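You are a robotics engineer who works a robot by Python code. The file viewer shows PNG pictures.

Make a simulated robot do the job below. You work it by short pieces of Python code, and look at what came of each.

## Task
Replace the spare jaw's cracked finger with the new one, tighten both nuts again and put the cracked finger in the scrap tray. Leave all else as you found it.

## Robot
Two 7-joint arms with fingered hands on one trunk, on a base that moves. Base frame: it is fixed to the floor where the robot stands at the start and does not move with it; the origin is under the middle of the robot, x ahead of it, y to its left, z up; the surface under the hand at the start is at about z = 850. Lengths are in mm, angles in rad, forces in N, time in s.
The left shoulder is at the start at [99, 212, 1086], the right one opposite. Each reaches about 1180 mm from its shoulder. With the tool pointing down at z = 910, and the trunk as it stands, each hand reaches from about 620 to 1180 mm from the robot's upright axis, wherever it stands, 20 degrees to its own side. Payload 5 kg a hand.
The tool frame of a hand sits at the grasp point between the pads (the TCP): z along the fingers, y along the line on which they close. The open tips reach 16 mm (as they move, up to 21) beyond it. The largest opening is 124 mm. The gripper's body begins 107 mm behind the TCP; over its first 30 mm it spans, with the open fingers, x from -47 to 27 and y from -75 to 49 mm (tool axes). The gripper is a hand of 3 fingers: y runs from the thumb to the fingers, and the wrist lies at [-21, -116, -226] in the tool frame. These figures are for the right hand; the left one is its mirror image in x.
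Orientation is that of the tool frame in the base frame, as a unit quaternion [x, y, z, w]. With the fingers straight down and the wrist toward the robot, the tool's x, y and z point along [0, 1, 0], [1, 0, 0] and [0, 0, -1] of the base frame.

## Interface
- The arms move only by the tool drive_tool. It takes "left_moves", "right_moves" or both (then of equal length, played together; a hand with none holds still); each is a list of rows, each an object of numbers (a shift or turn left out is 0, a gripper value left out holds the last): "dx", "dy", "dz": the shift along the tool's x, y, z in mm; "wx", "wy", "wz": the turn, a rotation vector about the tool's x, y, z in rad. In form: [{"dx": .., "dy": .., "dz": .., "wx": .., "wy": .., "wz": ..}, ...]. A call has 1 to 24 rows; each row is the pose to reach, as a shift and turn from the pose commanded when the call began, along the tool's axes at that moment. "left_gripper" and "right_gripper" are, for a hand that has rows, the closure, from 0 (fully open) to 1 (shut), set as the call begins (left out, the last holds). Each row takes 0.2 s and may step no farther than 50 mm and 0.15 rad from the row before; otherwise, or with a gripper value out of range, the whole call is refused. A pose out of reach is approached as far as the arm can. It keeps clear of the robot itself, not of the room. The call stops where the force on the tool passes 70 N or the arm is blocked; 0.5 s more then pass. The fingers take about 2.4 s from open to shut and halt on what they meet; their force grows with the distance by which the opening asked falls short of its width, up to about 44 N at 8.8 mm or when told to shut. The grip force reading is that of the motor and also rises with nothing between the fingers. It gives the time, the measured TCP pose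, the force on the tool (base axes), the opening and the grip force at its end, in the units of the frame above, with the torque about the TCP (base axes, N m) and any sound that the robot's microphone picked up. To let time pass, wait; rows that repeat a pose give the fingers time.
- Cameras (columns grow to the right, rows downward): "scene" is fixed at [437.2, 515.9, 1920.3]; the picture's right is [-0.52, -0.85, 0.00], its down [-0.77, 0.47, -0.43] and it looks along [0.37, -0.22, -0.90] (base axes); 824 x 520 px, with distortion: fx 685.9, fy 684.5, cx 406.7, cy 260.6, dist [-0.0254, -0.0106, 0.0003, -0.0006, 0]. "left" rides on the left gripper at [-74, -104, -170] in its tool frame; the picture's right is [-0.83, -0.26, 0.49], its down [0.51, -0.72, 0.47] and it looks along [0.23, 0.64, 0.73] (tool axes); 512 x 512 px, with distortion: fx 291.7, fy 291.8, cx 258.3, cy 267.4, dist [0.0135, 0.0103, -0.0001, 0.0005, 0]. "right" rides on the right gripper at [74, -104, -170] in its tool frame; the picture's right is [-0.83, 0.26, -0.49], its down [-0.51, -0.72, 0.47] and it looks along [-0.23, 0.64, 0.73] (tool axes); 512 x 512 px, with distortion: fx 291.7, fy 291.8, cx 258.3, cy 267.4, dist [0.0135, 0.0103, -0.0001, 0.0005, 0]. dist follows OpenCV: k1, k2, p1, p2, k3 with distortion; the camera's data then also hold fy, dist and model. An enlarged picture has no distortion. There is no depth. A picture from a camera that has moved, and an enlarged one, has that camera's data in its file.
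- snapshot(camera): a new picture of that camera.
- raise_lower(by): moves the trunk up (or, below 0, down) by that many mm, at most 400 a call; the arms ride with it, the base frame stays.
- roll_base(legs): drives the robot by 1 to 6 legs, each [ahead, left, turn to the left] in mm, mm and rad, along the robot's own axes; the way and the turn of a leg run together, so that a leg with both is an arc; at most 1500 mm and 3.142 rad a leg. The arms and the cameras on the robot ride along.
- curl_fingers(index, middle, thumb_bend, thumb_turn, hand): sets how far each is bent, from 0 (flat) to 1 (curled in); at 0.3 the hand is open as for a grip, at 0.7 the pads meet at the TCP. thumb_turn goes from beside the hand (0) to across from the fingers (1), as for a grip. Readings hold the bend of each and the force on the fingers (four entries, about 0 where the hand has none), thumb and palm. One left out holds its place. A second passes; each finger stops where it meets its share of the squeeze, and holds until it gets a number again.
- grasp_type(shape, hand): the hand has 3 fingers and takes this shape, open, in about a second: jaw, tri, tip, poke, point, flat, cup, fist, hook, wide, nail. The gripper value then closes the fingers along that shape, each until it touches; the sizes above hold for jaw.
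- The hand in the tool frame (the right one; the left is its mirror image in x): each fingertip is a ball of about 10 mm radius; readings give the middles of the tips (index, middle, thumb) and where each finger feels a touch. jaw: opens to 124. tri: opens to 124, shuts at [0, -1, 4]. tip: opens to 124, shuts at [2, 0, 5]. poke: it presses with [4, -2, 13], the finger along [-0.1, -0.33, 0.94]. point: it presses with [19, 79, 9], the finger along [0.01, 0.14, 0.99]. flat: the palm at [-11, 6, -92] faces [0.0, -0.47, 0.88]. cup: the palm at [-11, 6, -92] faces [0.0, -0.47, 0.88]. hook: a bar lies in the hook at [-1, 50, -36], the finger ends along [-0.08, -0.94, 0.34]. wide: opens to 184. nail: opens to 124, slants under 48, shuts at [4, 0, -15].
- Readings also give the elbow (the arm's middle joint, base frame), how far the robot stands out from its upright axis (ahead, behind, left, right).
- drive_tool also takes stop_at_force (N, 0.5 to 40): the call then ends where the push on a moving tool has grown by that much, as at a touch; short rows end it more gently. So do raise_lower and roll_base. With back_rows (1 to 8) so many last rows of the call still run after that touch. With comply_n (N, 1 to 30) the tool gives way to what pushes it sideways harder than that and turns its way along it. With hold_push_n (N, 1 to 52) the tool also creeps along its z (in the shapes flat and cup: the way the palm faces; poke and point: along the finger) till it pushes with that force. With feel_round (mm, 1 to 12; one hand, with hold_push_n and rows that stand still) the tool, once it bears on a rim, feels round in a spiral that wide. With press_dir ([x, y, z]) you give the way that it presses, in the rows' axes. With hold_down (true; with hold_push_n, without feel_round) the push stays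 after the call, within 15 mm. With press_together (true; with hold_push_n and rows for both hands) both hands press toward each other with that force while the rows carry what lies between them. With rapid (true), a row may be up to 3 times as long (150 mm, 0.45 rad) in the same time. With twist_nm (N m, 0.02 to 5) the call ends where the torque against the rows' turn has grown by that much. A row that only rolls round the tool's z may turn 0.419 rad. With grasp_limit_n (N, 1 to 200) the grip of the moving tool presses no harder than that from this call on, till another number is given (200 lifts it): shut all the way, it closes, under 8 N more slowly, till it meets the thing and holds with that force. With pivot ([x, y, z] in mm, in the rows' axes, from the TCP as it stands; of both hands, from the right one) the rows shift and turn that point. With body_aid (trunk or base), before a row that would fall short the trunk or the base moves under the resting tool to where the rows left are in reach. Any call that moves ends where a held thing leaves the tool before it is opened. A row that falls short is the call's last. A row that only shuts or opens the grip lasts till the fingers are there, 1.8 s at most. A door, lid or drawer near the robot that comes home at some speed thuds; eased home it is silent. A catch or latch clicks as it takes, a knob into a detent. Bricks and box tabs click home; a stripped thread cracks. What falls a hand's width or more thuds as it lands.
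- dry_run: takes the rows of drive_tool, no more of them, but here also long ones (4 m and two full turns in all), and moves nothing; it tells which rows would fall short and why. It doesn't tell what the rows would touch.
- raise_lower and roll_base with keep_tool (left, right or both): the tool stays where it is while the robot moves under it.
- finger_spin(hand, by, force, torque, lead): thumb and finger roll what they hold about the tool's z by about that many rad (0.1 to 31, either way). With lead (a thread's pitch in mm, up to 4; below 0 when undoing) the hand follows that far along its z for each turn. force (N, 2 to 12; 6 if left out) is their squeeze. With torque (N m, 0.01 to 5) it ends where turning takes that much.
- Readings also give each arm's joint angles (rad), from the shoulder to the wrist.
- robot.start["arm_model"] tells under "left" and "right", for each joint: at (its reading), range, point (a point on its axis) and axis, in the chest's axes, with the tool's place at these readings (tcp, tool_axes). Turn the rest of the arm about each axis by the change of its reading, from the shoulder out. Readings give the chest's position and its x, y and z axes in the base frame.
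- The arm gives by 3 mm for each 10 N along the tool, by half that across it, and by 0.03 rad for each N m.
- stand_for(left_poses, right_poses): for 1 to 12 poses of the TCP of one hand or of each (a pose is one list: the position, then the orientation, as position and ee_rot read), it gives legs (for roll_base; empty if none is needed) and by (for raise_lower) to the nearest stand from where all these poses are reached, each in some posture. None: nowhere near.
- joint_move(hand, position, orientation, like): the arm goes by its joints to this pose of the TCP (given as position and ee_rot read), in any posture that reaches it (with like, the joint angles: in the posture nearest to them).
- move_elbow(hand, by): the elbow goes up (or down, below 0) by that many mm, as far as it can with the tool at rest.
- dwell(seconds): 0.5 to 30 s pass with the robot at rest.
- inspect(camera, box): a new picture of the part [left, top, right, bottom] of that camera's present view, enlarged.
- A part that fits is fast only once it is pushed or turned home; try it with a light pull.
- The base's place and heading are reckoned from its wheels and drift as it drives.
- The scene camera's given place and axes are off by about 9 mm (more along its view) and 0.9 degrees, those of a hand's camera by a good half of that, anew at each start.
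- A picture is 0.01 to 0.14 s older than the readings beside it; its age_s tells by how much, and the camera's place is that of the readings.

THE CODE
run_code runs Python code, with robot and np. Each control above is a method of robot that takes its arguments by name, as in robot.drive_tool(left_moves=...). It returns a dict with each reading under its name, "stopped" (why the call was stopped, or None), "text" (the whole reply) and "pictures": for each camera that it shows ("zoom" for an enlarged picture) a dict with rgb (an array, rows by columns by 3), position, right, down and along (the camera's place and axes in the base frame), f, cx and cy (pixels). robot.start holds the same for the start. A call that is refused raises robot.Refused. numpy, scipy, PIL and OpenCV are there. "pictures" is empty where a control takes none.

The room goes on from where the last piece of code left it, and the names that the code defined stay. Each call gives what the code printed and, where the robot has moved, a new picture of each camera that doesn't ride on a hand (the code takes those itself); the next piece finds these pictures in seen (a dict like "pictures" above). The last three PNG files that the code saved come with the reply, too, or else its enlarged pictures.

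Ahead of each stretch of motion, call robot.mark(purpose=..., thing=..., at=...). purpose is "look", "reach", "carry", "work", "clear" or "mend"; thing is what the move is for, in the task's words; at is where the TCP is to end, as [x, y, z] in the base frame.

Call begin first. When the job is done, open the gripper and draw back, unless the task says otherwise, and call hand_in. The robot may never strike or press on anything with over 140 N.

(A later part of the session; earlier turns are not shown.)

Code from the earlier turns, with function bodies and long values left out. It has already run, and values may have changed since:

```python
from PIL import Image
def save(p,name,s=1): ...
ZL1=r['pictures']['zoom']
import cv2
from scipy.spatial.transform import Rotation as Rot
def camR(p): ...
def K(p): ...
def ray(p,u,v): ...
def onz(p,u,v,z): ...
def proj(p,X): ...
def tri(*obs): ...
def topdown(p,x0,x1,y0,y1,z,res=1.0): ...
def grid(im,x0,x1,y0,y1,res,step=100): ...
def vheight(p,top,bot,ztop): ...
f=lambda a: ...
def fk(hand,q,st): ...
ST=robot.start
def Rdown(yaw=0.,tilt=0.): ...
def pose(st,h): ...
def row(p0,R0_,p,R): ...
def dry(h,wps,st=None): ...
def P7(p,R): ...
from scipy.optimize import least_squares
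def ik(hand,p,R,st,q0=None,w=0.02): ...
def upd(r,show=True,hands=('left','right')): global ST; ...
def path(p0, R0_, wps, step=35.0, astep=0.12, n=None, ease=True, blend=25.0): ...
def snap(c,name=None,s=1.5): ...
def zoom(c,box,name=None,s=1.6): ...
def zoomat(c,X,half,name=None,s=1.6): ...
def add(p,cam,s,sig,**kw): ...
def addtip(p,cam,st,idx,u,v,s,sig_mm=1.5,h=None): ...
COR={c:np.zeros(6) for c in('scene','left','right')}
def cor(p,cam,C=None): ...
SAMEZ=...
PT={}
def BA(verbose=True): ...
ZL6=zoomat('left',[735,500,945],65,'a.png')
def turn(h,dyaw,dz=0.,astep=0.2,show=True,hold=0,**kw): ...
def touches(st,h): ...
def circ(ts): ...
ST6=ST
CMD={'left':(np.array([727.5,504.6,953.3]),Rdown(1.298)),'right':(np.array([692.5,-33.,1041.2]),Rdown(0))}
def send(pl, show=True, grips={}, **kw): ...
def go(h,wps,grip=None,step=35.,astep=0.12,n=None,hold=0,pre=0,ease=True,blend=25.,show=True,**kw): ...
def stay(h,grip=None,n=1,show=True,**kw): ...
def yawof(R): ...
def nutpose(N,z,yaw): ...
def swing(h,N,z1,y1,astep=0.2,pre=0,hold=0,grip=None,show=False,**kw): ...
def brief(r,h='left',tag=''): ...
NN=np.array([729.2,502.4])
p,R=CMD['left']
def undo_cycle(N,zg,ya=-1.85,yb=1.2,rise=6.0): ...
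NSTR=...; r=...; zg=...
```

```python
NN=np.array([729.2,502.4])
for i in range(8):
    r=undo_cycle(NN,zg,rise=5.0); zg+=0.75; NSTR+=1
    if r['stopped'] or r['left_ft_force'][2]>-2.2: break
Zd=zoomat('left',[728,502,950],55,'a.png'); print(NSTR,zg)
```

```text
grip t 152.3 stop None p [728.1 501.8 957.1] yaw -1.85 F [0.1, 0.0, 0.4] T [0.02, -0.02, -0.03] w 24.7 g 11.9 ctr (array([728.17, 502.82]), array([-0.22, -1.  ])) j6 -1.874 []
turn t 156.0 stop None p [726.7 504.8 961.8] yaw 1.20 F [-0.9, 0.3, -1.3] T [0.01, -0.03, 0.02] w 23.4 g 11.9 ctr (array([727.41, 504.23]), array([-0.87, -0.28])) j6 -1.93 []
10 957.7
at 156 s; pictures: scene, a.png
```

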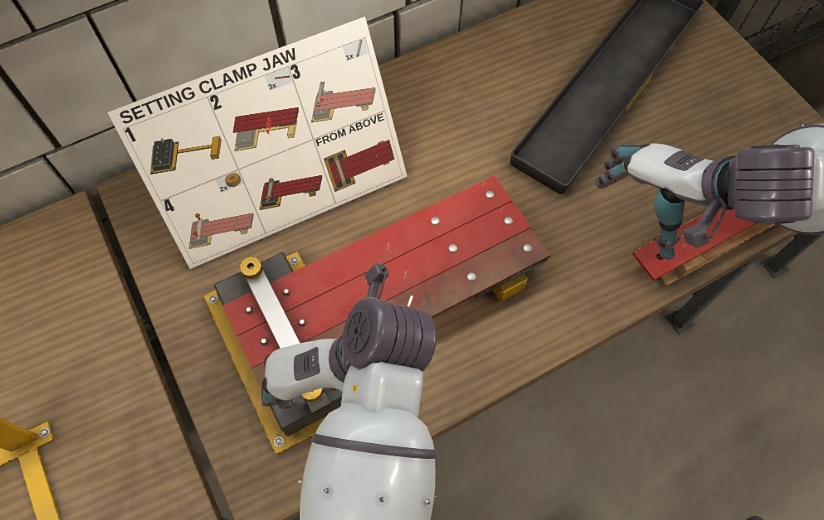

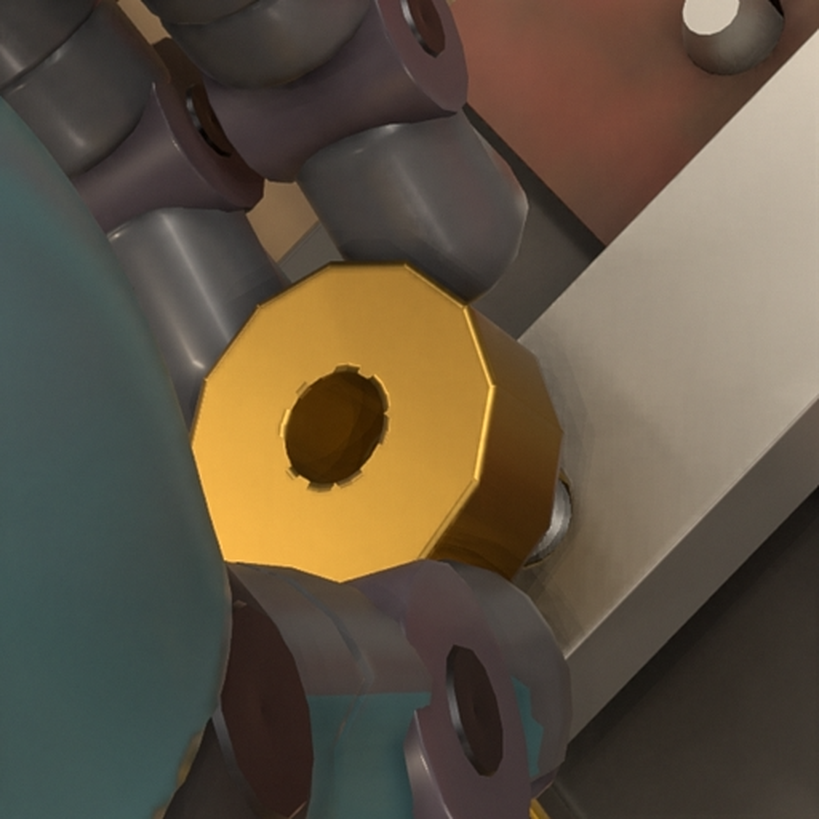

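```python
def fitnut(p,cam,verts,s=1.6,X0=None,rad=None):
    q=cor(p,cam); V=(np.array(verts,float)+.5)/s-.5
    if X0 is None: X0=onz(q,*V.mean(0),960)
    def model(x):
        Rn=Rot.from_rotvec([x[4],x[5],0]).as_matrix(); a=x[3]-np.arange(12)*np.pi/6
        return x[:3]+(np.c_[np.cos(a),np.sin(a),0*a]*(rad or x[6]))@Rn.T
    def res(x):
        uv=proj(q,model(x)); d=uv[None]-V[:,None]; j=np.linalg.norm(d,axis=2).argmin(1)
        return np.r_[d[np.arange(len(V)),j].ravel()/1.,x[4:6]/.1,(x[6]-16.7)/.5]
    best=min((least_squares(res,np.r_[X0,a,0,0,16.7]) for a in np.arange(0,.52,.1)),key=lambda s_:s_.cost)
    return best.x,best.cost
print(fitnut(ZL6,'left',[(400,355),(461,367),(501,417),(513,492),(484,569),(425,628),(355,650),(297,628),(283,433),(335,379)],X0=np.array([728,502,954.])))
x,c=fitnut(Zd,'left',[(331,264),(406,264),(466,305),(492,386),(477,477),(339,581),(205,381),(259,307)],X0=np.array([728,503,967.])); print(x,c)
p,R=pose(ST,'left'); print(R.T@(x[:3]-p),ST['left_fingertips'],ST['left_touch'])
q=cor(Zd,'left'); o,w=ray(q,336/1.6,428/1.6); o=R.T@(o-p); w=R.T@w
for z in(-4,-6,-8,-10): print(o+w*(z-o[2])/w[2])
```

```text
(array([728.93, 502.74, 951.76,   0.07,   0.  ,   0.  ,  16.7 ]), np.float64(3.718898452908005))
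[725.9  509.24 955.98   0.44   0.01   0.09  16.7 ] 37.64545519143508
[2.33 3.85 5.82] [[-11.7, 19.8, 5.1], [13.2, 18.2, 4.3], [0.7, -25.2, 3.5]] [[-8.8, 13.3, 4.4], [8.3, 12.5, 5.1], [-1.1, -16.0, 2.8]]
[-1.98 -2.72 -4.  ]
[-2.88 -3.89 -6.  ]
[-3.78 -5.06 -8.  ]
[ -4.67  -6.23 -10.  ]
at 156 s; pictures: none, as the robot has not moved
```

```python
def fitnut(p,cam,verts,s=1.6,X0=None,tilt_sd=.2,show=None):
    q=cor(p,cam); V=(np.array(verts,float)+.5)/s-.5
    def model(x):
        Rn=Rot.from_rotvec([x[4],x[5],0]).as_matrix(); a=x[3]-np.arange(12)*np.pi/6
        return x[:3]+(np.c_[np.cos(a),np.sin(a),0*a]*x[6])@Rn.T
    def res(x):
        uv=proj(q,model(x)); d=uv[None]-V[:,None]; j=np.linalg.norm(d,axis=2).argmin(1)
        return np.r_[d[np.arange(len(V)),j].ravel()/1.,x[4:6]/tilt_sd,(x[6]-16.55)/.1]
    c0=cv2.fitEllipse(V.astype('float32'))[0]
    best=min((least_squares(res,np.r_[onz(q,*c0,X0[2]),a,0,0,16.55]) for a in np.arange(0,.52,.1)),key=lambda s_:s_.cost)
    if show:
        im=cv2.resize(p['rgb'],None,fx=s,fy=s,interpolation=cv2.INTER_CUBIC)
        for u,v in proj(q,model(best.x)): cv2.circle(im,(int((u+.5)*s),int((v+.5)*s)),3,(0,0,255),-1)
        Image.fromarray(im).save(show)
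    return best.x,best.cost
print(fitnut(ZL6,'left',[(400,355),(461,367),(501,417),(513,492),(484,569),(425,628),(355,650),(297,628),(283,433),(335,379)],X0=np.array([728,502,954.])))
x,c=fitnut(Zd,'left',[(331,264),(406,264),(466,305),(492,386),(477,477),(339,581),(205,381),(259,307)],X0=np.array([728,503,964.]),show='a.png'); print(x,c)
p,R=pose(ST,'left'); print(R.T@(x[:3]-p))
```

```text
(array([728.03, 502.06, 953.25,   0.6 ,   0.  ,   0.  ,  16.55]), np.float64(3.7173193778772933))
[726.23 508.13 957.54   0.44   0.01   0.09  16.55] 37.35480031034993
[1.63 2.93 4.26]
at 156 s; pictures: a.png
```

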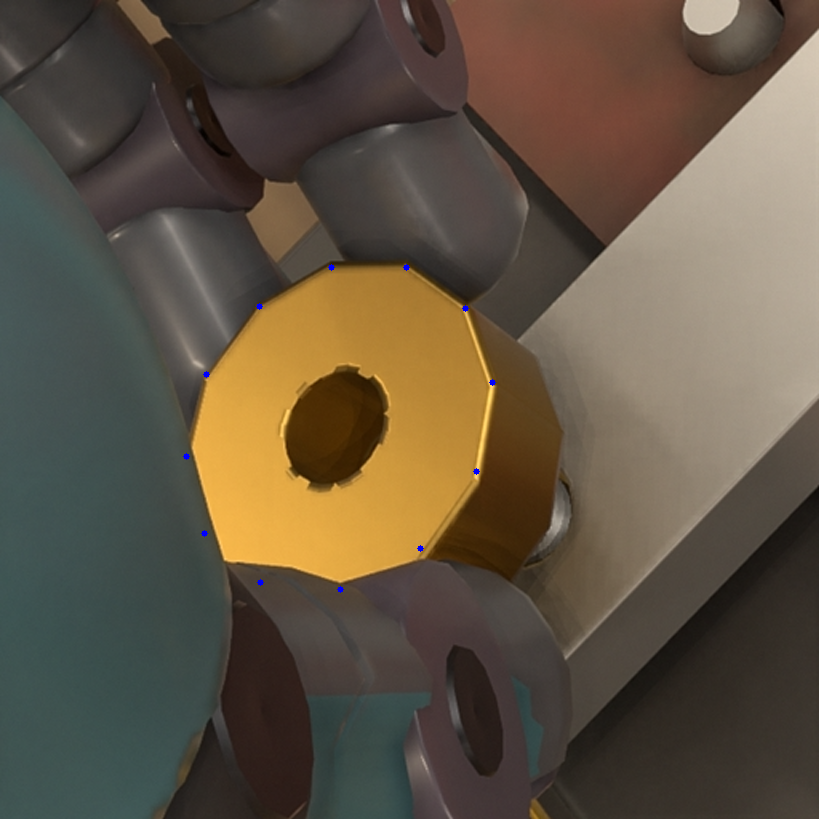

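```python
x,c=fitnut(Zd,'left',[(331,264),(406,264),(466,305),(492,386),(477,477),(205,381),(259,307)],X0=np.array([728,503,964.])); print(x,c)
p,R=pose(ST,'left'); print(R.T@(x[:3]-p), R.T@[x[4],x[5],0])
print(vheight(cor(Zd,'left'),f((492,386)),f((562,432)),x[2]))
```

```text
[727.36 502.34 965.1   -0.09  -0.03   0.02  16.55] 2.120068320890764
[-1.49 -2.05 -3.31] [0.03 0.01 0.  ]
(array([740.66, 492.64, 965.1 ]), np.float64(14.01904384973659), np.float64(0.13023085621494465))
at 156 s; pictures: none, as the robot has not moved
```

```python
PK1=np.array([652.,560.])
robot.mark(purpose='carry',thing='near nut',at=[652,560,869])
p,R=CMD['left']
r=go('left',[(p+[0,0,12],R)],n=2,stop_at_force=8,show=False); brief(r)
if not r['stopped']:
    r=go('left',[(p+[0,0,24],R),([660,550,975],Rdown(1.1)),(nutpose(PK1,884,1.1))],step=28,show=False); brief(r)
    L4=snap('left','a.png')
```

```text
t 156.9 stop None p [725.7 503.3 974.4] yaw 1.20 F [0.3, -1.0, -1.9] T [-0.03, 0.01, -0.01] w 23.7 g 11.7 ctr (array([726.39, 502.13]), array([-1.07, -0.84])) j6 -1.948 []
 t 159.1 stop None p [650.8 562.3 883.5] yaw 1.10 F [-0.5, -0.3, -0.5] T [0.0, -0.02, -0.02] w 23.8 g 11.8 ctr (array([651.96, 560.56]), array([-1.82, -1.02])) j6 -1.676 []
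at 159 s; pictures: scene, a.png
```

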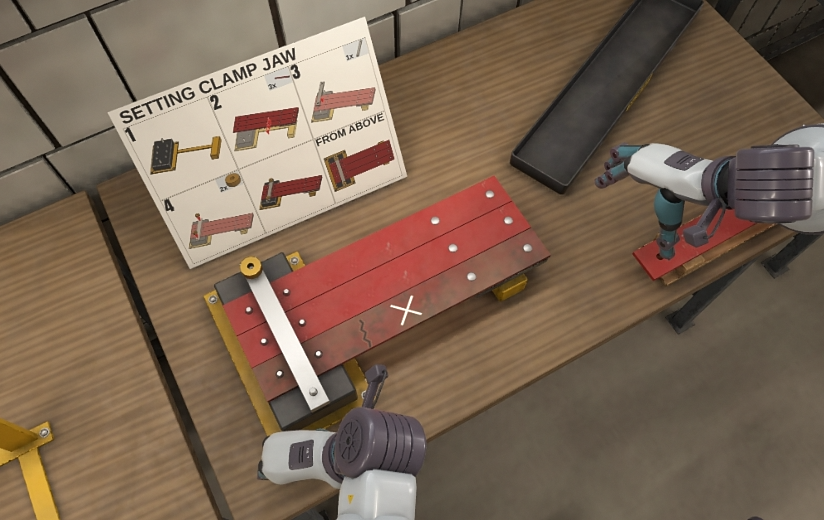

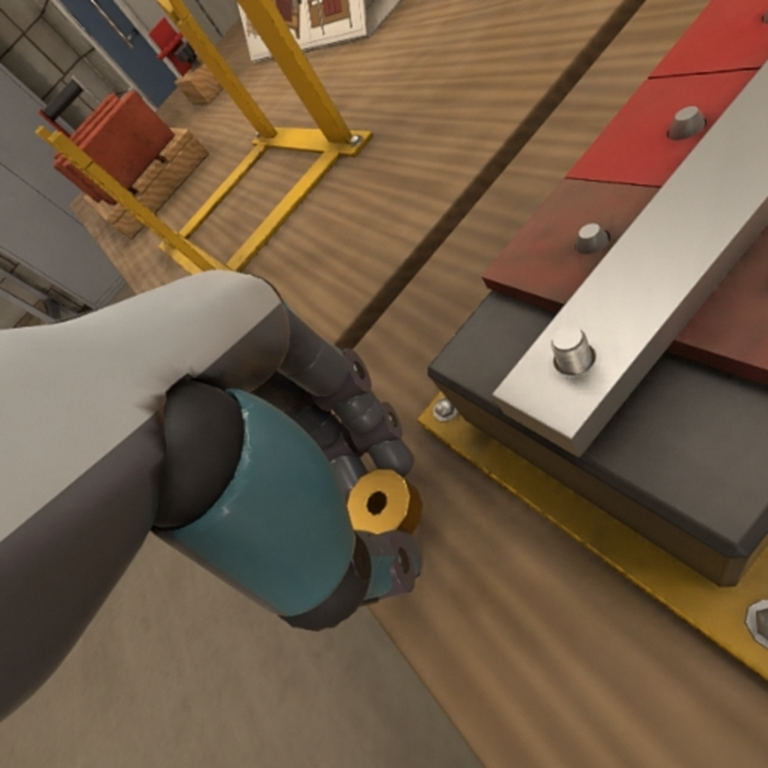

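```python
ZL12=zoom('left',[315,135,465,310],'a.png'); ST7=ST
r=go('left',[nutpose(PK1,862,1.1)],step=4,ease=False,stop_at_force=3); brief(r)
Ze=zoomat('left',[*PK1,870],60,'b.png')
```

```text
t 161.0 stopped stopped in row 6 (left hand): the force on the tool changed by as much as was asked; the commanded pose now lies on the row's line, as far along as the tool got
  left p [650.2, 560.2, 868.8] q [0.234, 0.972, 0.001, -0.002] F [-0.2, -0.1, -0.4] T [0.02, -0.06, -0.02] w 23.1 g 11.9
    tips [[-11.9, 18.6, 5.1], [13.2, 17.9, 5.8], [0.7, -25.2, 3.5]] ff [6.9, 5.4, 0.0, 0.0, 10.6, 0.0] j [1.812, 1.431, -1.218, 2.025, 0.878, -1.653, 1.651]
  > left_touch: [[-7.3, 13.6, 5.7], [8.3, 11.7, 5.0], [-1.0, -17.1, 3.2]]
  > left joints allow a turn about the tool's z of: [4.363, -1.396]
  > stops so far: 1, the hardest at 77 N
  > stopped in row 6 (left hand): the force on the tool changed by as much as was asked; the commanded pose now lies on the row's line, as far along as the tool got
 t 161.0 stop stopped in row 6 (left hand): the force on the tool changed by as much as was asked; the commanded pose now lies on the row's line, as far along as the tool got p [650.2 560.2 868.8] yaw 1.10 F [-0.2, -0.1, -0.4] T [0.02, -0.06, -0.02] w 23.1 g 11.9 ctr (array([650.73, 558.65]), array([-1.18, -1.14])) j6 -1.653 []
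at 161 s; pictures: scene, a.png, b.png
```

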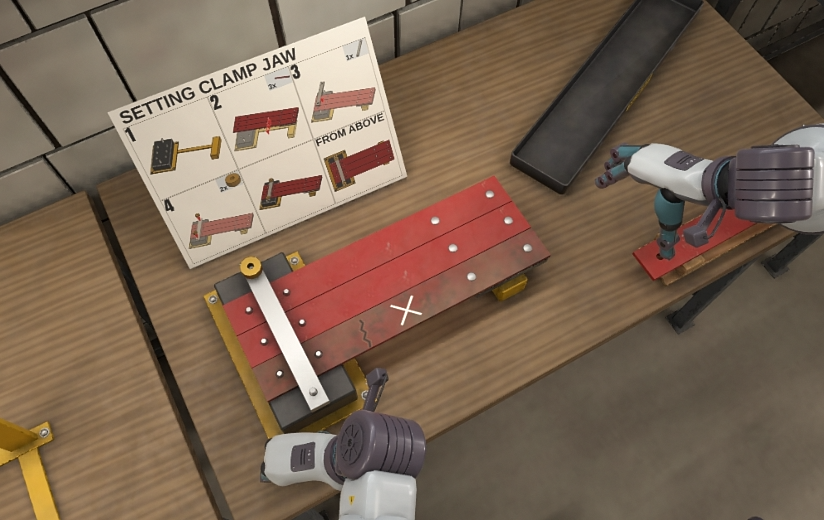

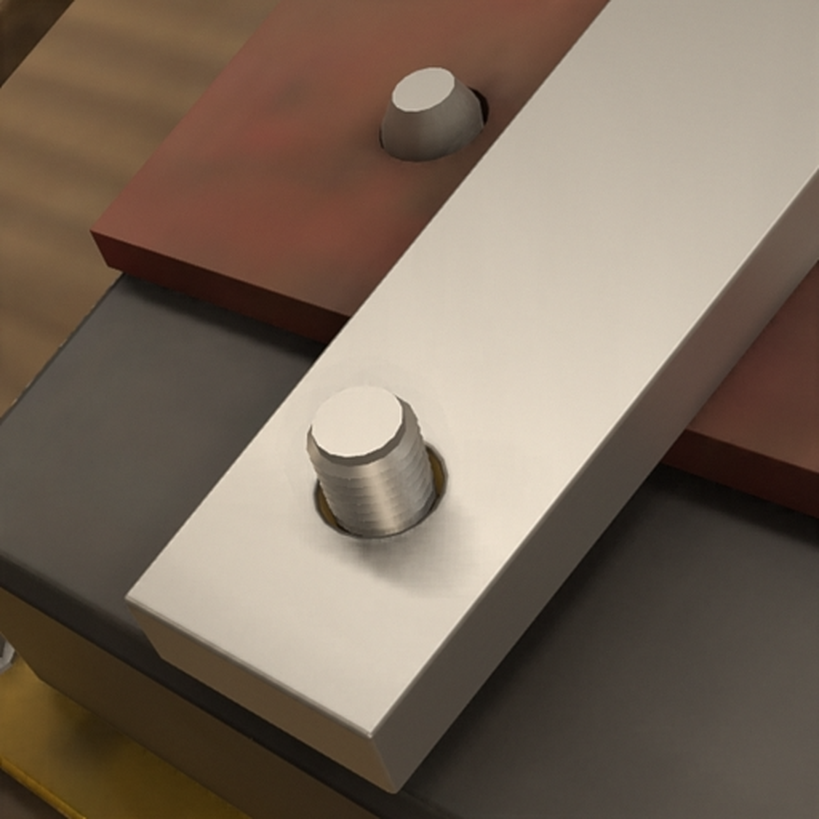

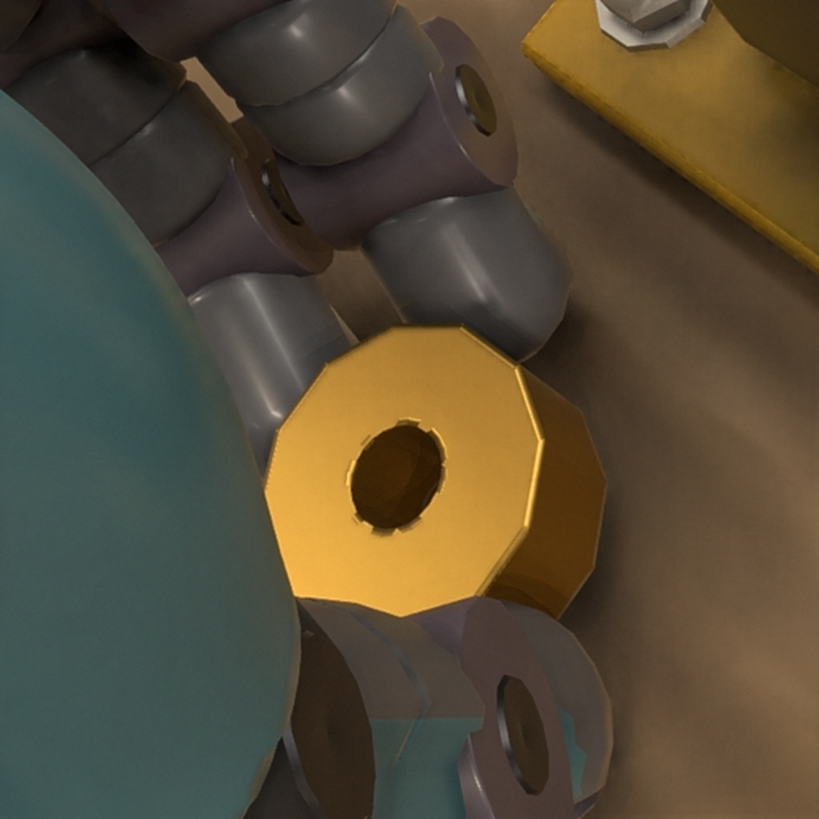

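```python
CMD['left']=nutpose(PK1,868.8,1.1); PK1m=np.array([651.2,558.8])
NF=np.array([952.2,495.6])
for q0 in (ST['left_joint angles'],ST6['left_joint angles']):
    q=np.array(q0)
    for yaw in np.r_[np.arange(1.0,-2.1,-0.5),np.arange(-1.5,1.6,0.5)]:
        q,*e=ik('left',np.array([*NF,955]),Rdown(yaw),ST,q); print(round(yaw,1),q,e)
    print()
def dry(h,wps):
    r=robot.dry_run(**{h+'_moves':[row(*CMD[h],p,R) for p,R in wps]}); return r['text']
print(dry('left',[([650,560,985],Rdown(1.0)),([*NF,985],Rdown(-1.0))]+[([*NF,955],Rdown(y)) for y in(-1.3,-1.5,-1.7,-1.9,-1,0,.5,.8,1.0,1.2,1.4)]))
```

```text
1.0 [ 2.1   0.79 -1.28  1.17  0.8  -1.6   1.28] [np.float64(0.0), 0.0, array([ 453.,  528., 1098.])]
0.5 [ 2.07  0.89 -1.23  1.24  0.95 -1.34  0.83] [np.float64(0.0), 0.0, array([ 419.,  563., 1091.])]
0.0 [ 2.03  0.92 -1.14  1.17  1.23 -1.18  0.22] [np.float64(0.0), 0.0, array([ 408.,  572., 1081.])]
-0.5 [ 2.    0.85 -1.02  0.96  1.51 -1.26 -0.47] [np.float64(0.0), 0.0, array([ 431.,  550., 1075.])]
-1.0 [ 2.1   0.66 -0.96  0.53  1.65 -1.53 -1.16] [np.float64(0.0), 0.0, array([ 488.,  483., 1104.])]
-1.5 [ 2.23  0.5  -1.2   0.16  1.81 -1.73 -1.76] [np.float64(15.6), 0.097, array([ 527.,  413., 1150.])]
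-2.0 [ 2.25  0.47 -1.33  0.16  1.81 -1.89 -2.2 ] [np.float64(33.1), 0.203, array([ 534.,  395., 1155.])]
-1.5 [ 2.24  0.5  -1.28  0.16  1.89 -1.73 -1.76] [np.float64(15.6), 0.097, array([ 527.,  412., 1150.])]
-1.0 [ 2.25  0.47 -1.26  0.04  1.87 -1.58 -1.4 ] [np.float64(5.7), 0.036, array([ 534.,  397., 1157.])]
-0.5 [ 2.26  0.46 -1.27  0.04  1.76 -1.44 -0.96] [np.float64(27.4), 0.174, array([ 535.,  392., 1161.])]
0.0 [ 2.27  0.41 -1.3   0.04  1.53 -1.36 -0.43] [np.float64(44.5), 0.283, array([ 542.,  372., 1168.])]
0.5 [ 2.28  0.34 -1.35  0.04  1.2  -1.37  0.19] [np.float64(51.2), 0.325, array([ 553.,  337., 1172.])]
1.0 [ 2.27  0.27 -1.34  0.04  0.87 -1.5   0.78] [np.float64(44.6), 0.283, array([ 561.,  303., 1167.])]
1.5 [ 2.25  0.22 -1.29  0.04  0.65 -1.66  1.29] [np.float64(27.6), 0.175, array([ 565.,  283., 1160.])]

1.0 [ 2.3   0.81 -1.63  1.17  1.   -1.49  1.37] [np.float64(0.0), 0.0, array([ 447.,  533., 1155.])]
0.5 [ 2.28  0.91 -1.59  1.24  1.11 -1.22  0.9 ] [np.float64(0.0), 0.0, array([ 412.,  568., 1145.])]
0.0 [ 2.21  0.95 -1.48  1.17  1.39 -1.06  0.26] [np.float64(0.0), 0.0, array([ 401.,  579., 1129.])]
-0.5 [ 2.14  0.88 -1.32  0.96  1.71 -1.16 -0.48] [np.float64(0.0), 0.0, array([ 423.,  559., 1111.])]
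-1.0 [ 2.16  0.69 -1.22  0.53  1.86 -1.47 -1.17] [np.float64(0.0), 0.0, array([ 484.,  490., 1121.])]
-1.5 [ 2.24  0.51 -1.38  0.16  1.98 -1.72 -1.76] [np.float64(15.6), 0.097, array([ 527.,  412., 1150.])]
-2.0 [ 2.26  0.47 -1.52  0.16  1.98 -1.87 -2.2 ] [np.float64(33.1), 0.203, array([ 534.,  395., 1155.])]
-1.5 [ 2.25  0.51 -1.51  0.16  2.11 -1.71 -1.77] [np.float64(15.6), 0.097, array([ 527.,  412., 1150.])]
-1.0 [ 2.26  0.47 -1.51  0.04  2.11 -1.58 -1.41] [np.float64(5.7), 0.036, array([ 534.,  396., 1152.])]
-0.5 [ 2.26  0.46 -1.53  0.04  2.02 -1.44 -0.96] [np.float64(27.4), 0.174, array([ 536.,  391., 1155.])]
0.0 [ 2.28  0.41 -1.58  0.04  1.81 -1.35 -0.43] [np.float64(44.5), 0.283, array([ 543.,  371., 1161.])]
0.5 [ 2.29  0.34 -1.65  0.04  1.5  -1.37  0.19] [np.float64(51.2), 0.325, array([ 554.,  337., 1164.])]
1.0 [ 2.28  0.27 -1.71  0.04  1.24 -1.49  0.79] [np.float64(44.6), 0.283, array([ 562.,  303., 1158.])]
1.5 [ 2.26  0.22 -1.74  0.04  1.11 -1.66  1.29] [np.float64(27.6), 0.175, array([ 566.,  282., 1149.])]

left hand would fall short: row 3, 4, 5, 6, 7 (row 3: the arm is stretched; short by 15.0 mm and 0.14 rad; another posture of the arm reaches the last pose; with body_aid the robot looks for a place from which the rows are in reach)
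left fingertips at the last pose, as now bent (base frame): [[965.0, 513.0, 947.0], [941.0, 517.0, 947.0], [946.0, 472.0, 949.0]]
at 161 s; pictures: scene
```

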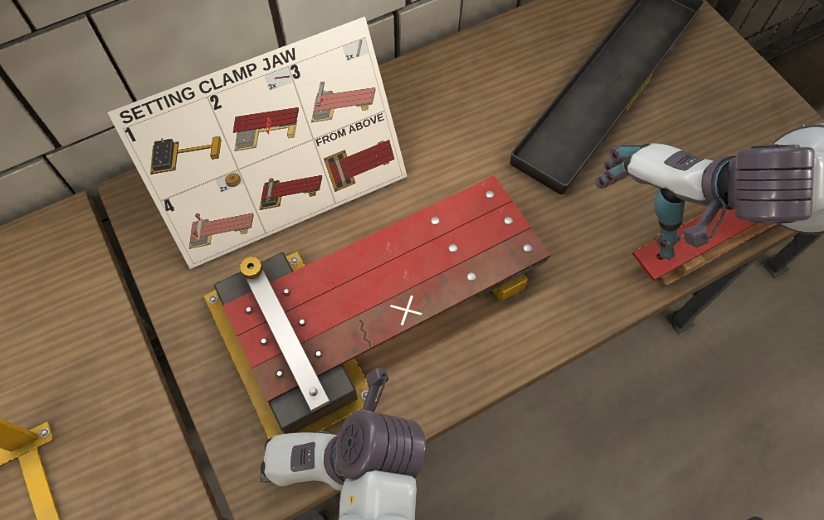

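```python
q=np.array(ST['left_joint angles'])
for yaw in [1,1.3,1.5,1.7,1.9,2.1]:
    q,*e=ik('left',np.array([*NF,955]),Rdown(yaw),ST,q); print(round(yaw,1),q,e)
print(dry('left',[([650,560,985],Rdown(1.0)),([*NF,985],Rdown(-.8))]+[([*NF,955],Rdown(y)) for y in(-.85,0,.5,.8,1.0,1.2,1.4,1.6,1.8,2.0)]))
robot.mark(purpose='clear',thing='near nut',at=[652,560,900])
r=go('left',[nutpose(PK1,905,1.1)],grip=0.61,pre=3,step=20,show=False); brief(r)
robot.mark(purpose='reach',thing='far nut',at=[952,496,951])
r=go('left',[([665,552,990],Rdown(0.9)),([930,499,1005],Rdown(-0.7)),nutpose(NF,985,-0.8)],step=40,astep=0.14,blend=50,show=False); brief(r)
ST8=ST
ZL13=zoomat('left',[935,496,945],75,'a.png'); L5=snap('left','b.png')
ZS7=zoom('scene',[230,350,400,500],'c.png')
```

```text
1 [ 2.1   0.79 -1.28  1.17  0.8  -1.6   1.28] [np.float64(0.0), 0.0, array([ 453.,  528., 1098.])]
1.3 [ 2.12  0.71 -1.29  1.06  0.75 -1.76  1.5 ] [np.float64(0.0), 0.0, array([ 478.,  497., 1102.])]
1.5 [ 2.13  0.65 -1.29  0.96  0.73 -1.85  1.63] [np.float64(0.0), 0.0, array([ 496.,  472., 1106.])]
1.7 [ 2.14  0.58 -1.28  0.83  0.72 -1.93  1.75] [np.float64(0.0), 0.0, array([ 513.,  443., 1110.])]
1.9 [ 2.16  0.49 -1.28  0.65  0.71 -1.98  1.86] [np.float64(0.0), 0.0, array([ 532.,  406., 1118.])]
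2.1 [ 2.2   0.36 -1.28  0.36  0.7  -1.98  1.93] [np.float64(0.0), 0.0, array([ 553.,  346., 1136.])]
every row is in reach
left fingertips at the last pose, as now bent (base frame): [[953.0, 519.0, 947.0], [931.0, 508.0, 947.0], [961.0, 474.0, 949.0]]
 t 163.5 stop None p [649.3 563.3 902.9] yaw 1.10 F [0.5, 0.0, -0.2] T [-0.03, 0.0, 0.01] w 46.8 g 0.0 ctr None j6 -1.705 []
 t 167.4 stop None p [952.  496.4 981.6] yaw -0.80 F [0.0, 0.1, -0.7] T [-0.02, 0.0, 0.0] w 46.8 g 0.0 ctr None j6 -1.44 []
at 167 s; pictures: scene, a.png, b.png, c.png
```

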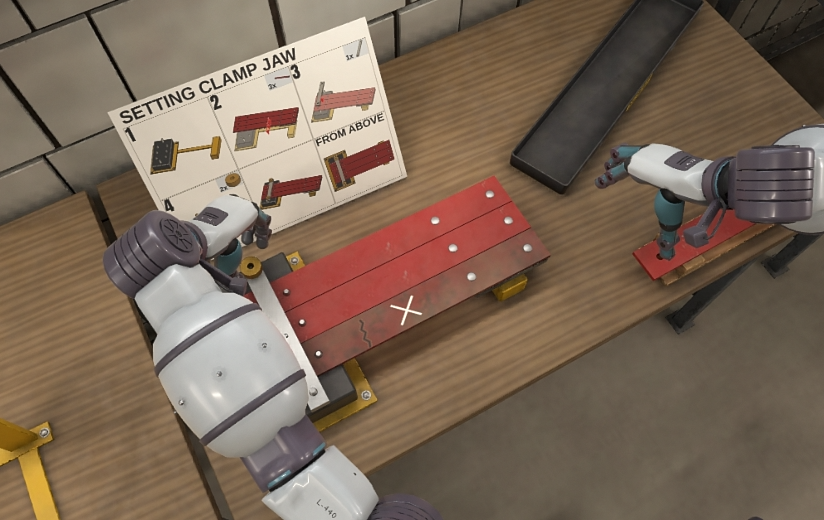

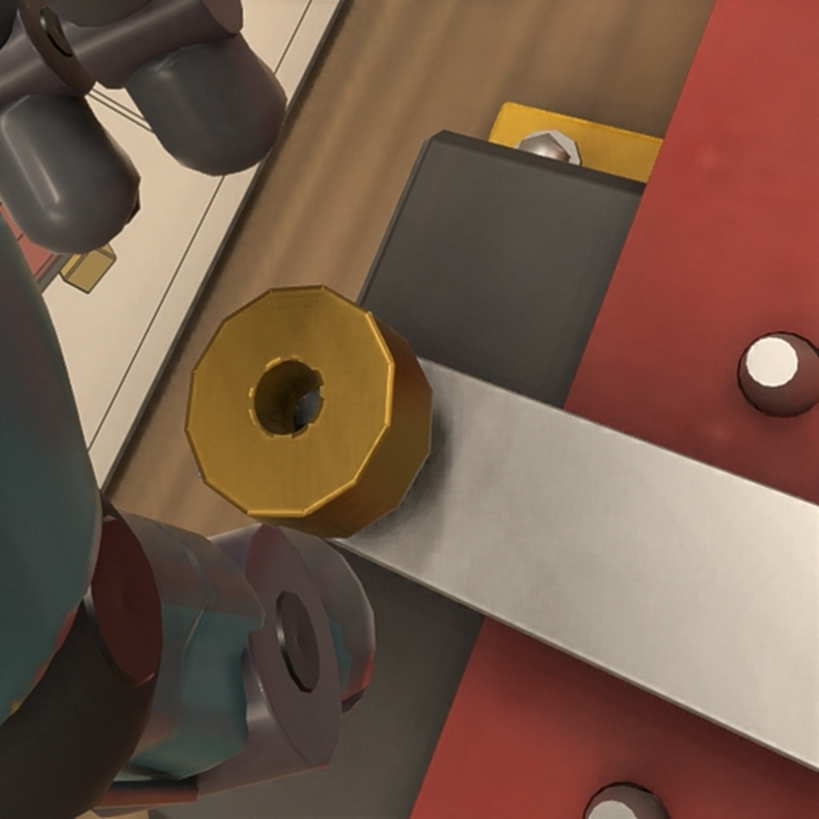

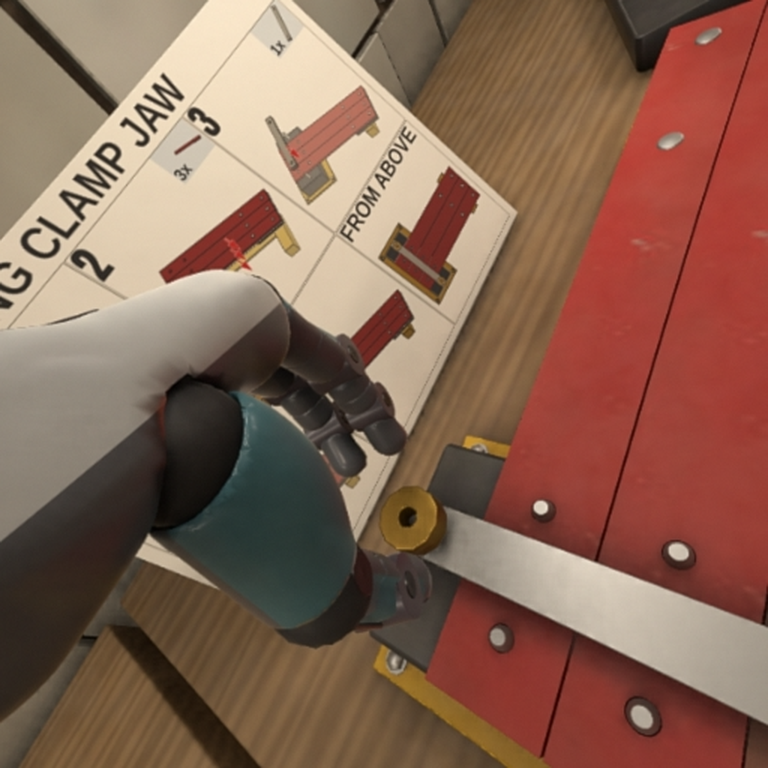

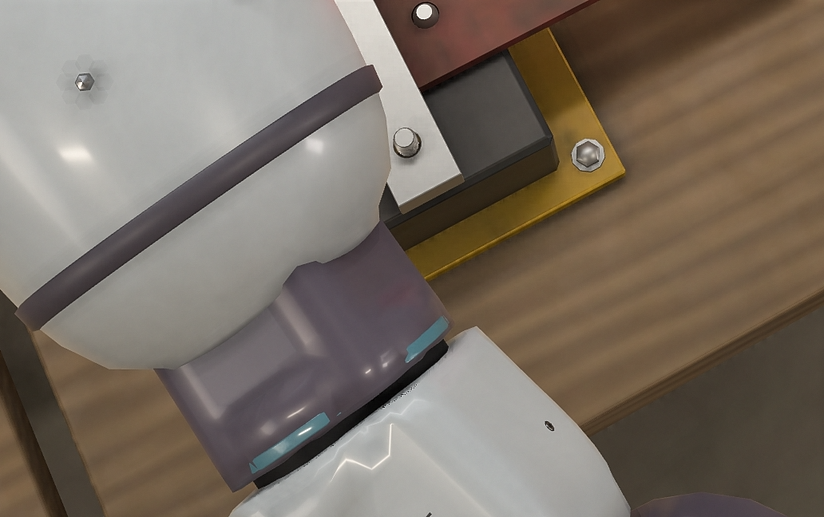

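```python
add(ZL13,'left',1.6,2.5,nutF=(288,397),pA2=(771.5,361))
add(L5,'left',1.5,1.2,pA1=(496.5,637.5),pB2=(679,552),pB1=(642,717),rA1=(670,141),rA2=(708,36),signBR=(518,212))
add(ZL12,'left',1.6,3,pC1=(423,90),studN=(357,422),barNL=(127,599),barNR=(373,734),cC=(91,232))
add(ZS7,'scene',1,1.5,studN=(404,137),pC2=(424,11.5),boltNR=(588,155),barNR=(463,177),barNL=(400,205))
add(ZL1,'left',1.6,2,cC=(197,577))
SAMEZ[4].append('cC')
BA(False)
for k in('nutF','nutN','studN','barNR','barNL','cC','pC1','pC2','pB1','pB2','pA1','pA2','cross','tC','tA','nw1','nw2'): print(k,PT[k])
print(COR)
def recal(h,g=0.6):
    p,R=pose(ST,h); CMD[h]=(CMD[h][0]+g*(p-CMD[h][0]),CMD[h][1])
CMD['left']=(CMD['left'][0]+[0,0,-2.3],CMD['left'][1])
NF=PT['nutF'][:2].copy()
r=go('left',[nutpose(NF,950.5,-0.8)],step=15,show=False,stop_at_force=8); brief(r)
robot.mark(purpose='work',thing='far nut',at=[952,496,951])
r=stay('left',grip=1.0,n=3,show=False,grasp_limit_n=20); brief(r,tag='grip')
Zf=zoomat('left',[*NF,950],55,'a.png')
for i in range(4):
    r=swing('left',NF,950.5,-0.8+0.06*(i+1),astep=0.06,hold=3); brief(r)
Zg=zoomat('left',[*NF,950],55,'b.png')
```

```text
nutF [952.41 496.11 953.13]
nutN [728.55 502.59 953.25]
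studN [729.9  503.43 941.43]
barNR [706.45 489.31 930.58]
barNL [707.54 518.48 930.56]
cC [756.19 568.79 916.67]
pC1 [783.83 534.14 922.95]
pC2 [781.4  469.2  922.98]
pB1 [842.6  532.15 923.03]
pB2 [840.4  467.32 922.99]
pA1 [901.55 530.23 923.02]
pA2 [899.42 465.41 923.02]
cross [775.62 315.57 916.68]
tC [739.13  62.79 916.64]
tA [913.89  56.78 916.63]
nw1 [678.69 -70.22 896.12]
nw2 [621.08 -68.04 896.07]
{'scene': array([-1.9 ,  0.36, -6.78,  0.  , -0.  , -0.01]), 'left': array([-0.51, -3.94,  5.17, -0.  , -0.  , -0.  ]), 'right': array([-1.65, -4.58, -5.19,  0.  , -0.  , -0.  ])}
 t 169.3 stop None p [950.8 496.  949.3] yaw -0.80 F [0.2, -0.1, 0.2] T [-0.01, -0.01, -0.02] w 46.8 g 0.1 ctr None j6 -1.393 []
grip t 171.0 stop None p [951.2 495.8 948.6] yaw -0.80 F [0.4, -0.9, -0.4] T [-0.03, 0.0, -0.01] w 24.3 g 19.9 ctr (array([951.71, 494.37]), array([-0.63,  1.39])) j6 -1.391 []
 t 172.4 stop None p [951.3 495.8 948.8] yaw -0.74 F [-2.3, -2.3, -0.4] T [-0.06, -0.01, -0.04] w 24.0 g 20.0 ctr (array([951.3 , 493.21]), array([-1.91,  1.74])) j6 -1.36 []
 t 173.3 stop None p [951.6 495.8 949. ] yaw -0.69 F [-4.0, -2.2, -0.8] T [-0.02, 0.0, -0.05] w 23.9 g 19.9 ctr (array([951.07, 494.48]), array([-1.36,  0.42])) j6 -1.328 []
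 t 174.2 stop None p [951.7 495.8 949. ] yaw -0.63 F [-5.0, -1.9, -0.8] T [-0.02, -0.01, -0.06] w 23.7 g 19.7 ctr (array([951.55, 494.72]), array([-0.97,  0.51])) j6 -1.3 []
 t 175.3 stop None p [951.8 497.  948.5] yaw -0.57 F [-3.4, -2.1, -0.8] T [-0.03, -0.01, -0.03] w 23.6 g 20.2 ctr (array([951.86, 495.87]), array([-0.92,  0.66])) j6 -1.278 []
at 175 s; pictures: scene, a.png, b.png
```

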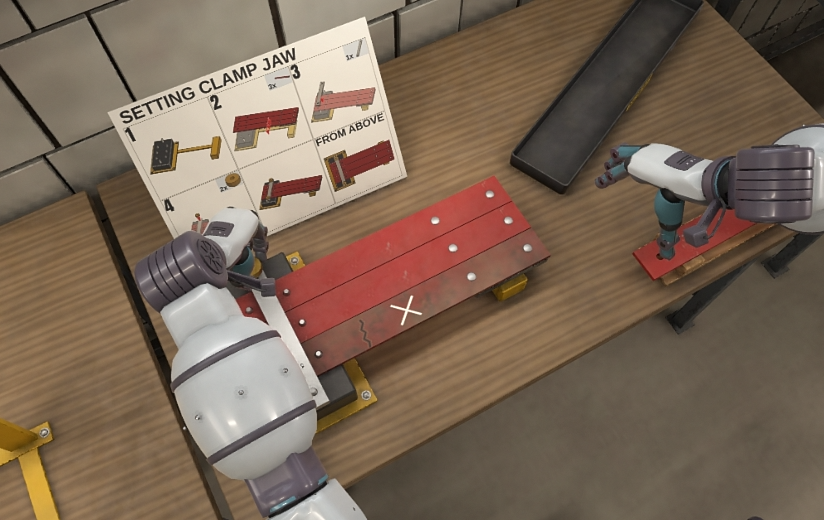

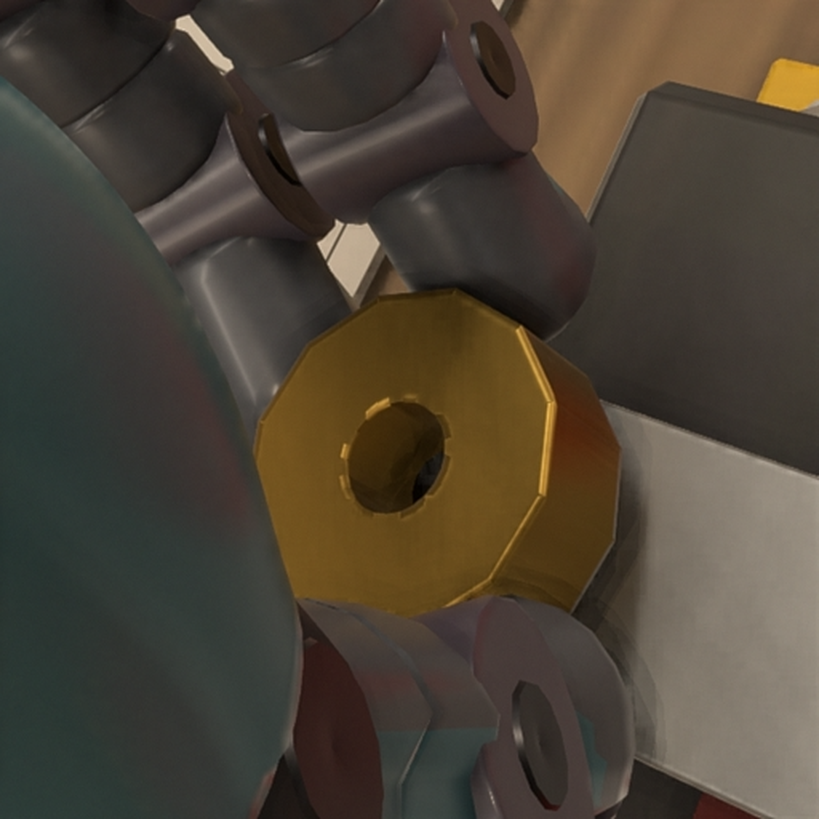

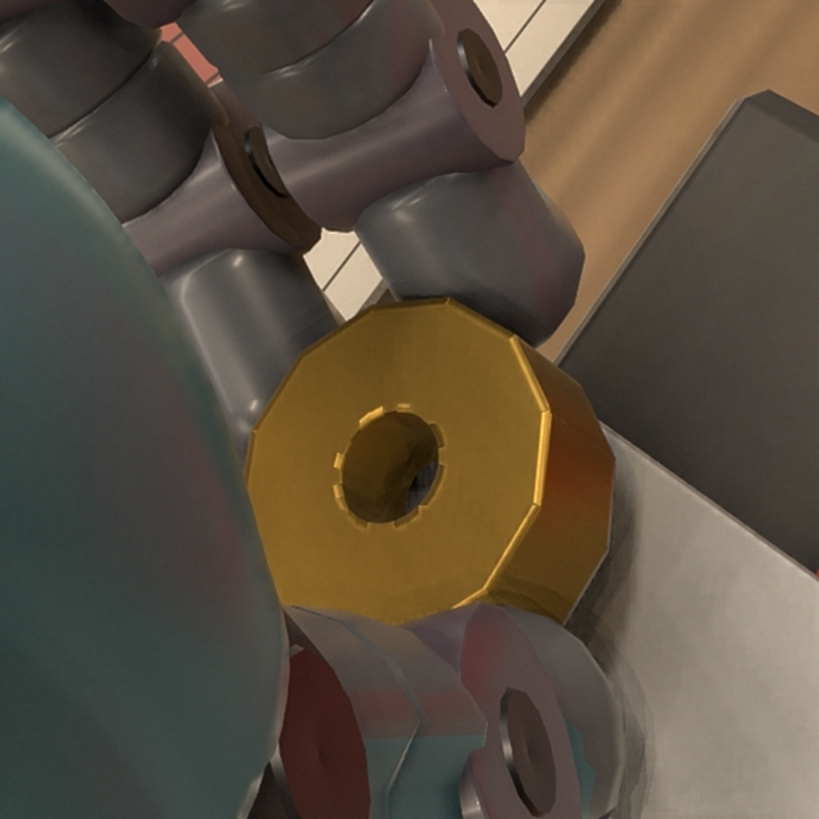

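```python
NF=np.array([952.3,495.6]); CT=np.array([-0.7,-0.8,0.])
r=swing('left',NF,953,1.62,astep=0.22,hold=3,stop_at_force=25); brief(r,tag='turn')
zg=951.3; NS2=1
for i in range(5):
    if r['stopped']: break
    r=undo_cycle(NF,zg,ya=-0.82,yb=1.62,rise=3.0); zg+=0.6; NS2+=1
Zd=zoomat('left',[*NF,950],55,'a.png'); print(NS2,zg)
```

```text
turn t 178.3 stop None p [952.7 495.4 951.4] yaw 1.61 F [4.6, -7.3, -3.8] T [-0.08, -0.01, -0.07] w 22.3 g 20.1 ctr (array([954.44, 494.96]), array([-1.72, -0.51])) j6 -1.902 []
grip t 185.5 stop None p [951.9 496.2 951. ] yaw -0.82 F [0.6, -0.4, 0.2] T [-0.05, -0.03, -0.02] w 25.5 g 11.7 ctr (array([951.93, 494.33]), array([-1.25,  1.39])) j6 -1.401 []
turn t 188.9 stop None p [951.3 495.4 952.7] yaw 1.62 F [5.0, -4.1, -2.5] T [0.04, 0.0, -0.08] w 22.2 g 11.7 ctr (array([954.34, 495.45]), array([-3.04, -0.11])) j6 -1.908 []
grip t 195.1 stop None p [952.2 496.5 950.9] yaw -0.82 F [1.5, -1.7, -0.2] T [-0.02, -0.02, 0.02] w 25.2 g 9.8 ctr (array([952.35, 494.58]), array([-1.2 ,  1.51])) j6 -1.407 []
turn t 198.5 stop None p [950.3 495.4 953.7] yaw 1.62 F [3.0, -6.0, -3.0] T [-0.02, -0.01, -0.02] w 22.9 g 11.7 ctr (array([951.49, 494.59]), array([-1.15, -0.87])) j6 -1.902 []
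grip t 204.6 stop None p [951.5 495.1 952.9] yaw -0.82 F [2.0, -1.1, 0.1] T [-0.02, 0.01, 0.01] w 24.4 g 11.5 ctr (array([951.45, 494.41]), array([-0.51,  0.46])) j6 -1.401 []
turn t 207.9 stop None p [949.6 496.4 954.8] yaw 1.62 F [3.8, -3.2, -1.6] T [-0.01, -0.04, -0.06] w 24.4 g 12.4 ctr (array([952.42, 495.19]), array([-2.75, -1.35])) j6 -1.901 []
grip t 213.9 stop None p [951.1 495.2 951.4] yaw -0.82 F [2.2, -2.6, 0.1] T [-0.06, -0.03, -0.02] w 24.7 g 12.1 ctr (array([950.97, 494.53]), array([-0.56,  0.4 ])) j6 -1.4 []
turn t 217.4 stop None p [951.5 497.  954.7] yaw 1.62 F [2.1, -3.2, -3.3] T [0.05, -0.04, -0.01] w 24.2 g 11.6 ctr (array([952.69, 495.61]), array([-1.12, -1.45])) j6 -1.895 []
grip t 223.6 stop None p [952.2 495.5 953. ] yaw -0.82 F [2.4, -1.3, -1.2] T [-0.01, -0.03, 0.04] w 24.8 g 12.2 ctr (array([952.19, 494.93]), array([-0.4 ,  0.41])) j6 -1.386 []
turn t 226.9 stop None p [951.7 495.3 955.7] yaw 1.62 F [5.0, -4.3, -3.6] T [0.0, -0.02, -0.01] w 22.8 g 12.1 ctr (array([953.3 , 494.48]), array([-1.56, -0.9 ])) j6 -1.892 []
6 954.3000000000001
at 227 s; pictures: scene, a.png
```

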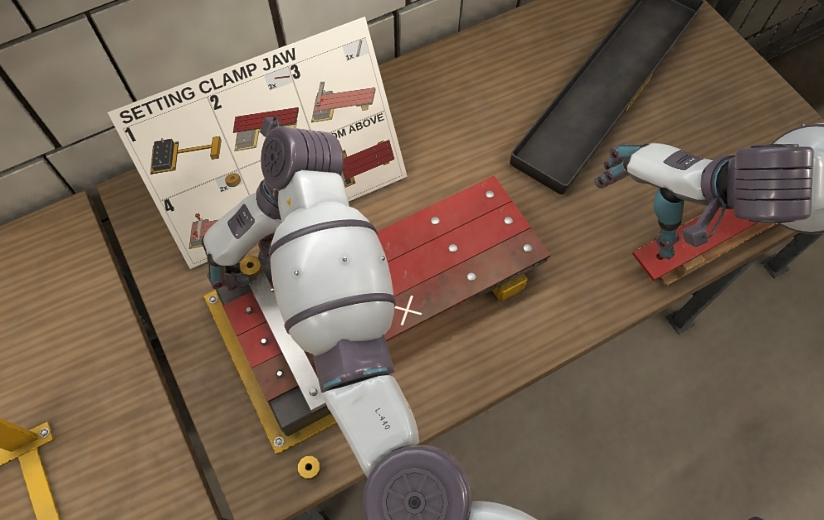

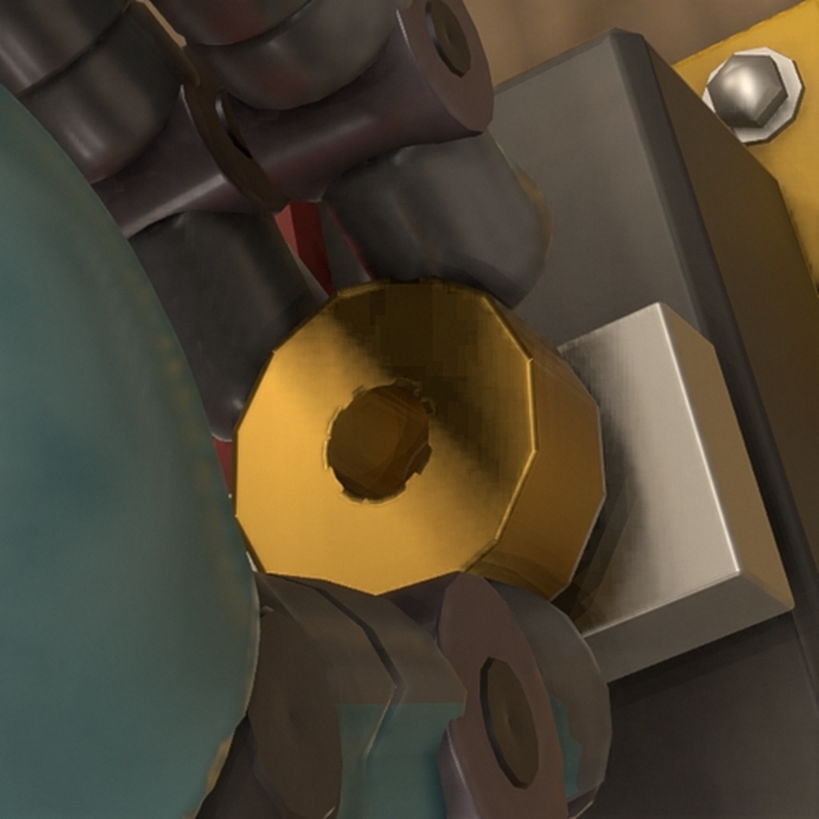

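```python
ZLb=Zd; STb=ST
def undo_cycle(N,zg,ya,yb,rise,dN=(0,0)):
    r=swing('left',N,zg,ya,astep=0.28,pre=2,grip=0.62,stop_at_force=15)
    if r['stopped']: brief(r,tag='back'); return r
    r=stay('left',grip=1.0,show=False,grasp_limit_n=12)
    r=swing('left',N+np.array(dN),zg+rise,yb,astep=0.22,hold=3,stop_at_force=25); brief(r,tag='turn')
    return r
NF=np.array([952.5,495.2])
for i in range(11):
    late=NS2>=10
    r=undo_cycle(NF,zg,-0.82,1.62,5.0 if late else 3.0,(0.6,-0.6)); zg+=0.6; NS2+=1
    if r['stopped'] or (late and r['left_ft_force'][2]>-2.2): break
Zd=zoomat('left',[*NF,955],55,'a.png'); print(NS2,zg)
```

```text
turn t 236.2 stop None p [952.  496.  956.2] yaw 1.62 F [5.3, -4.3, -0.5] T [-0.04, -0.06, -0.03] w 22.8 g 12.3 ctr (array([953.29, 495.33]), array([-1.25, -0.74])) j6 -1.887 []
turn t 245.4 stop None p [952.1 495.1 957. ] yaw 1.62 F [2.1, -3.2, -1.7] T [0.01, 0.02, -0.04] w 22.9 g 12.2 ctr (array([952.48, 495.47]), array([-0.4 ,  0.35])) j6 -1.885 []
turn t 254.5 stop None p [952.1 495.3 956.6] yaw 1.62 F [2.7, -3.3, -0.9] T [-0.03, 0.0, -0.05] w 23.1 g 12.0 ctr (array([952.7 , 494.51]), array([-0.55, -0.82])) j6 -1.881 []
turn t 264.2 stop None p [951.8 496.4 958. ] yaw 1.62 F [2.3, -2.1, -2.3] T [0.01, -0.02, -0.04] w 23.1 g 11.8 ctr (array([954.3 , 495.96]), array([-2.47, -0.56])) j6 -1.874 []
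turn t 273.4 stop None p [951.6 496.3 959.5] yaw 1.62 F [1.6, -6.4, -6.0] T [0.02, 0.01, -0.06] w 23.8 g 12.4 ctr (array([952.72, 496.36]), array([-1.13,  0.  ])) j6 -1.873 []
turn t 282.4 stop None p [950.7 494.5 960.2] yaw 1.62 F [1.3, -3.7, -6.7] T [0.0, 0.01, -0.04] w 23.0 g 11.9 ctr (array([953.6 , 493.74]), array([-2.86, -0.9 ])) j6 -1.871 []
turn t 291.7 stop None p [951.5 495.2 960.2] yaw 1.62 F [1.2, -4.3, -5.2] T [-0.01, 0.02, -0.03] w 23.6 g 12.0 ctr (array([953.71, 495.19]), array([-2.21, -0.13])) j6 -1.866 []
turn t 301.0 stop None p [950.9 495.7 962.6] yaw 1.62 F [-1.1, 0.3, -0.7] T [-0.03, 0.02, -0.01] w 25.0 g 12.1 ctr (array([952.12, 497.08]), array([-1.28,  1.32])) j6 -1.857 []
14 959.1000000000003
at 301 s; pictures: scene, a.png
```

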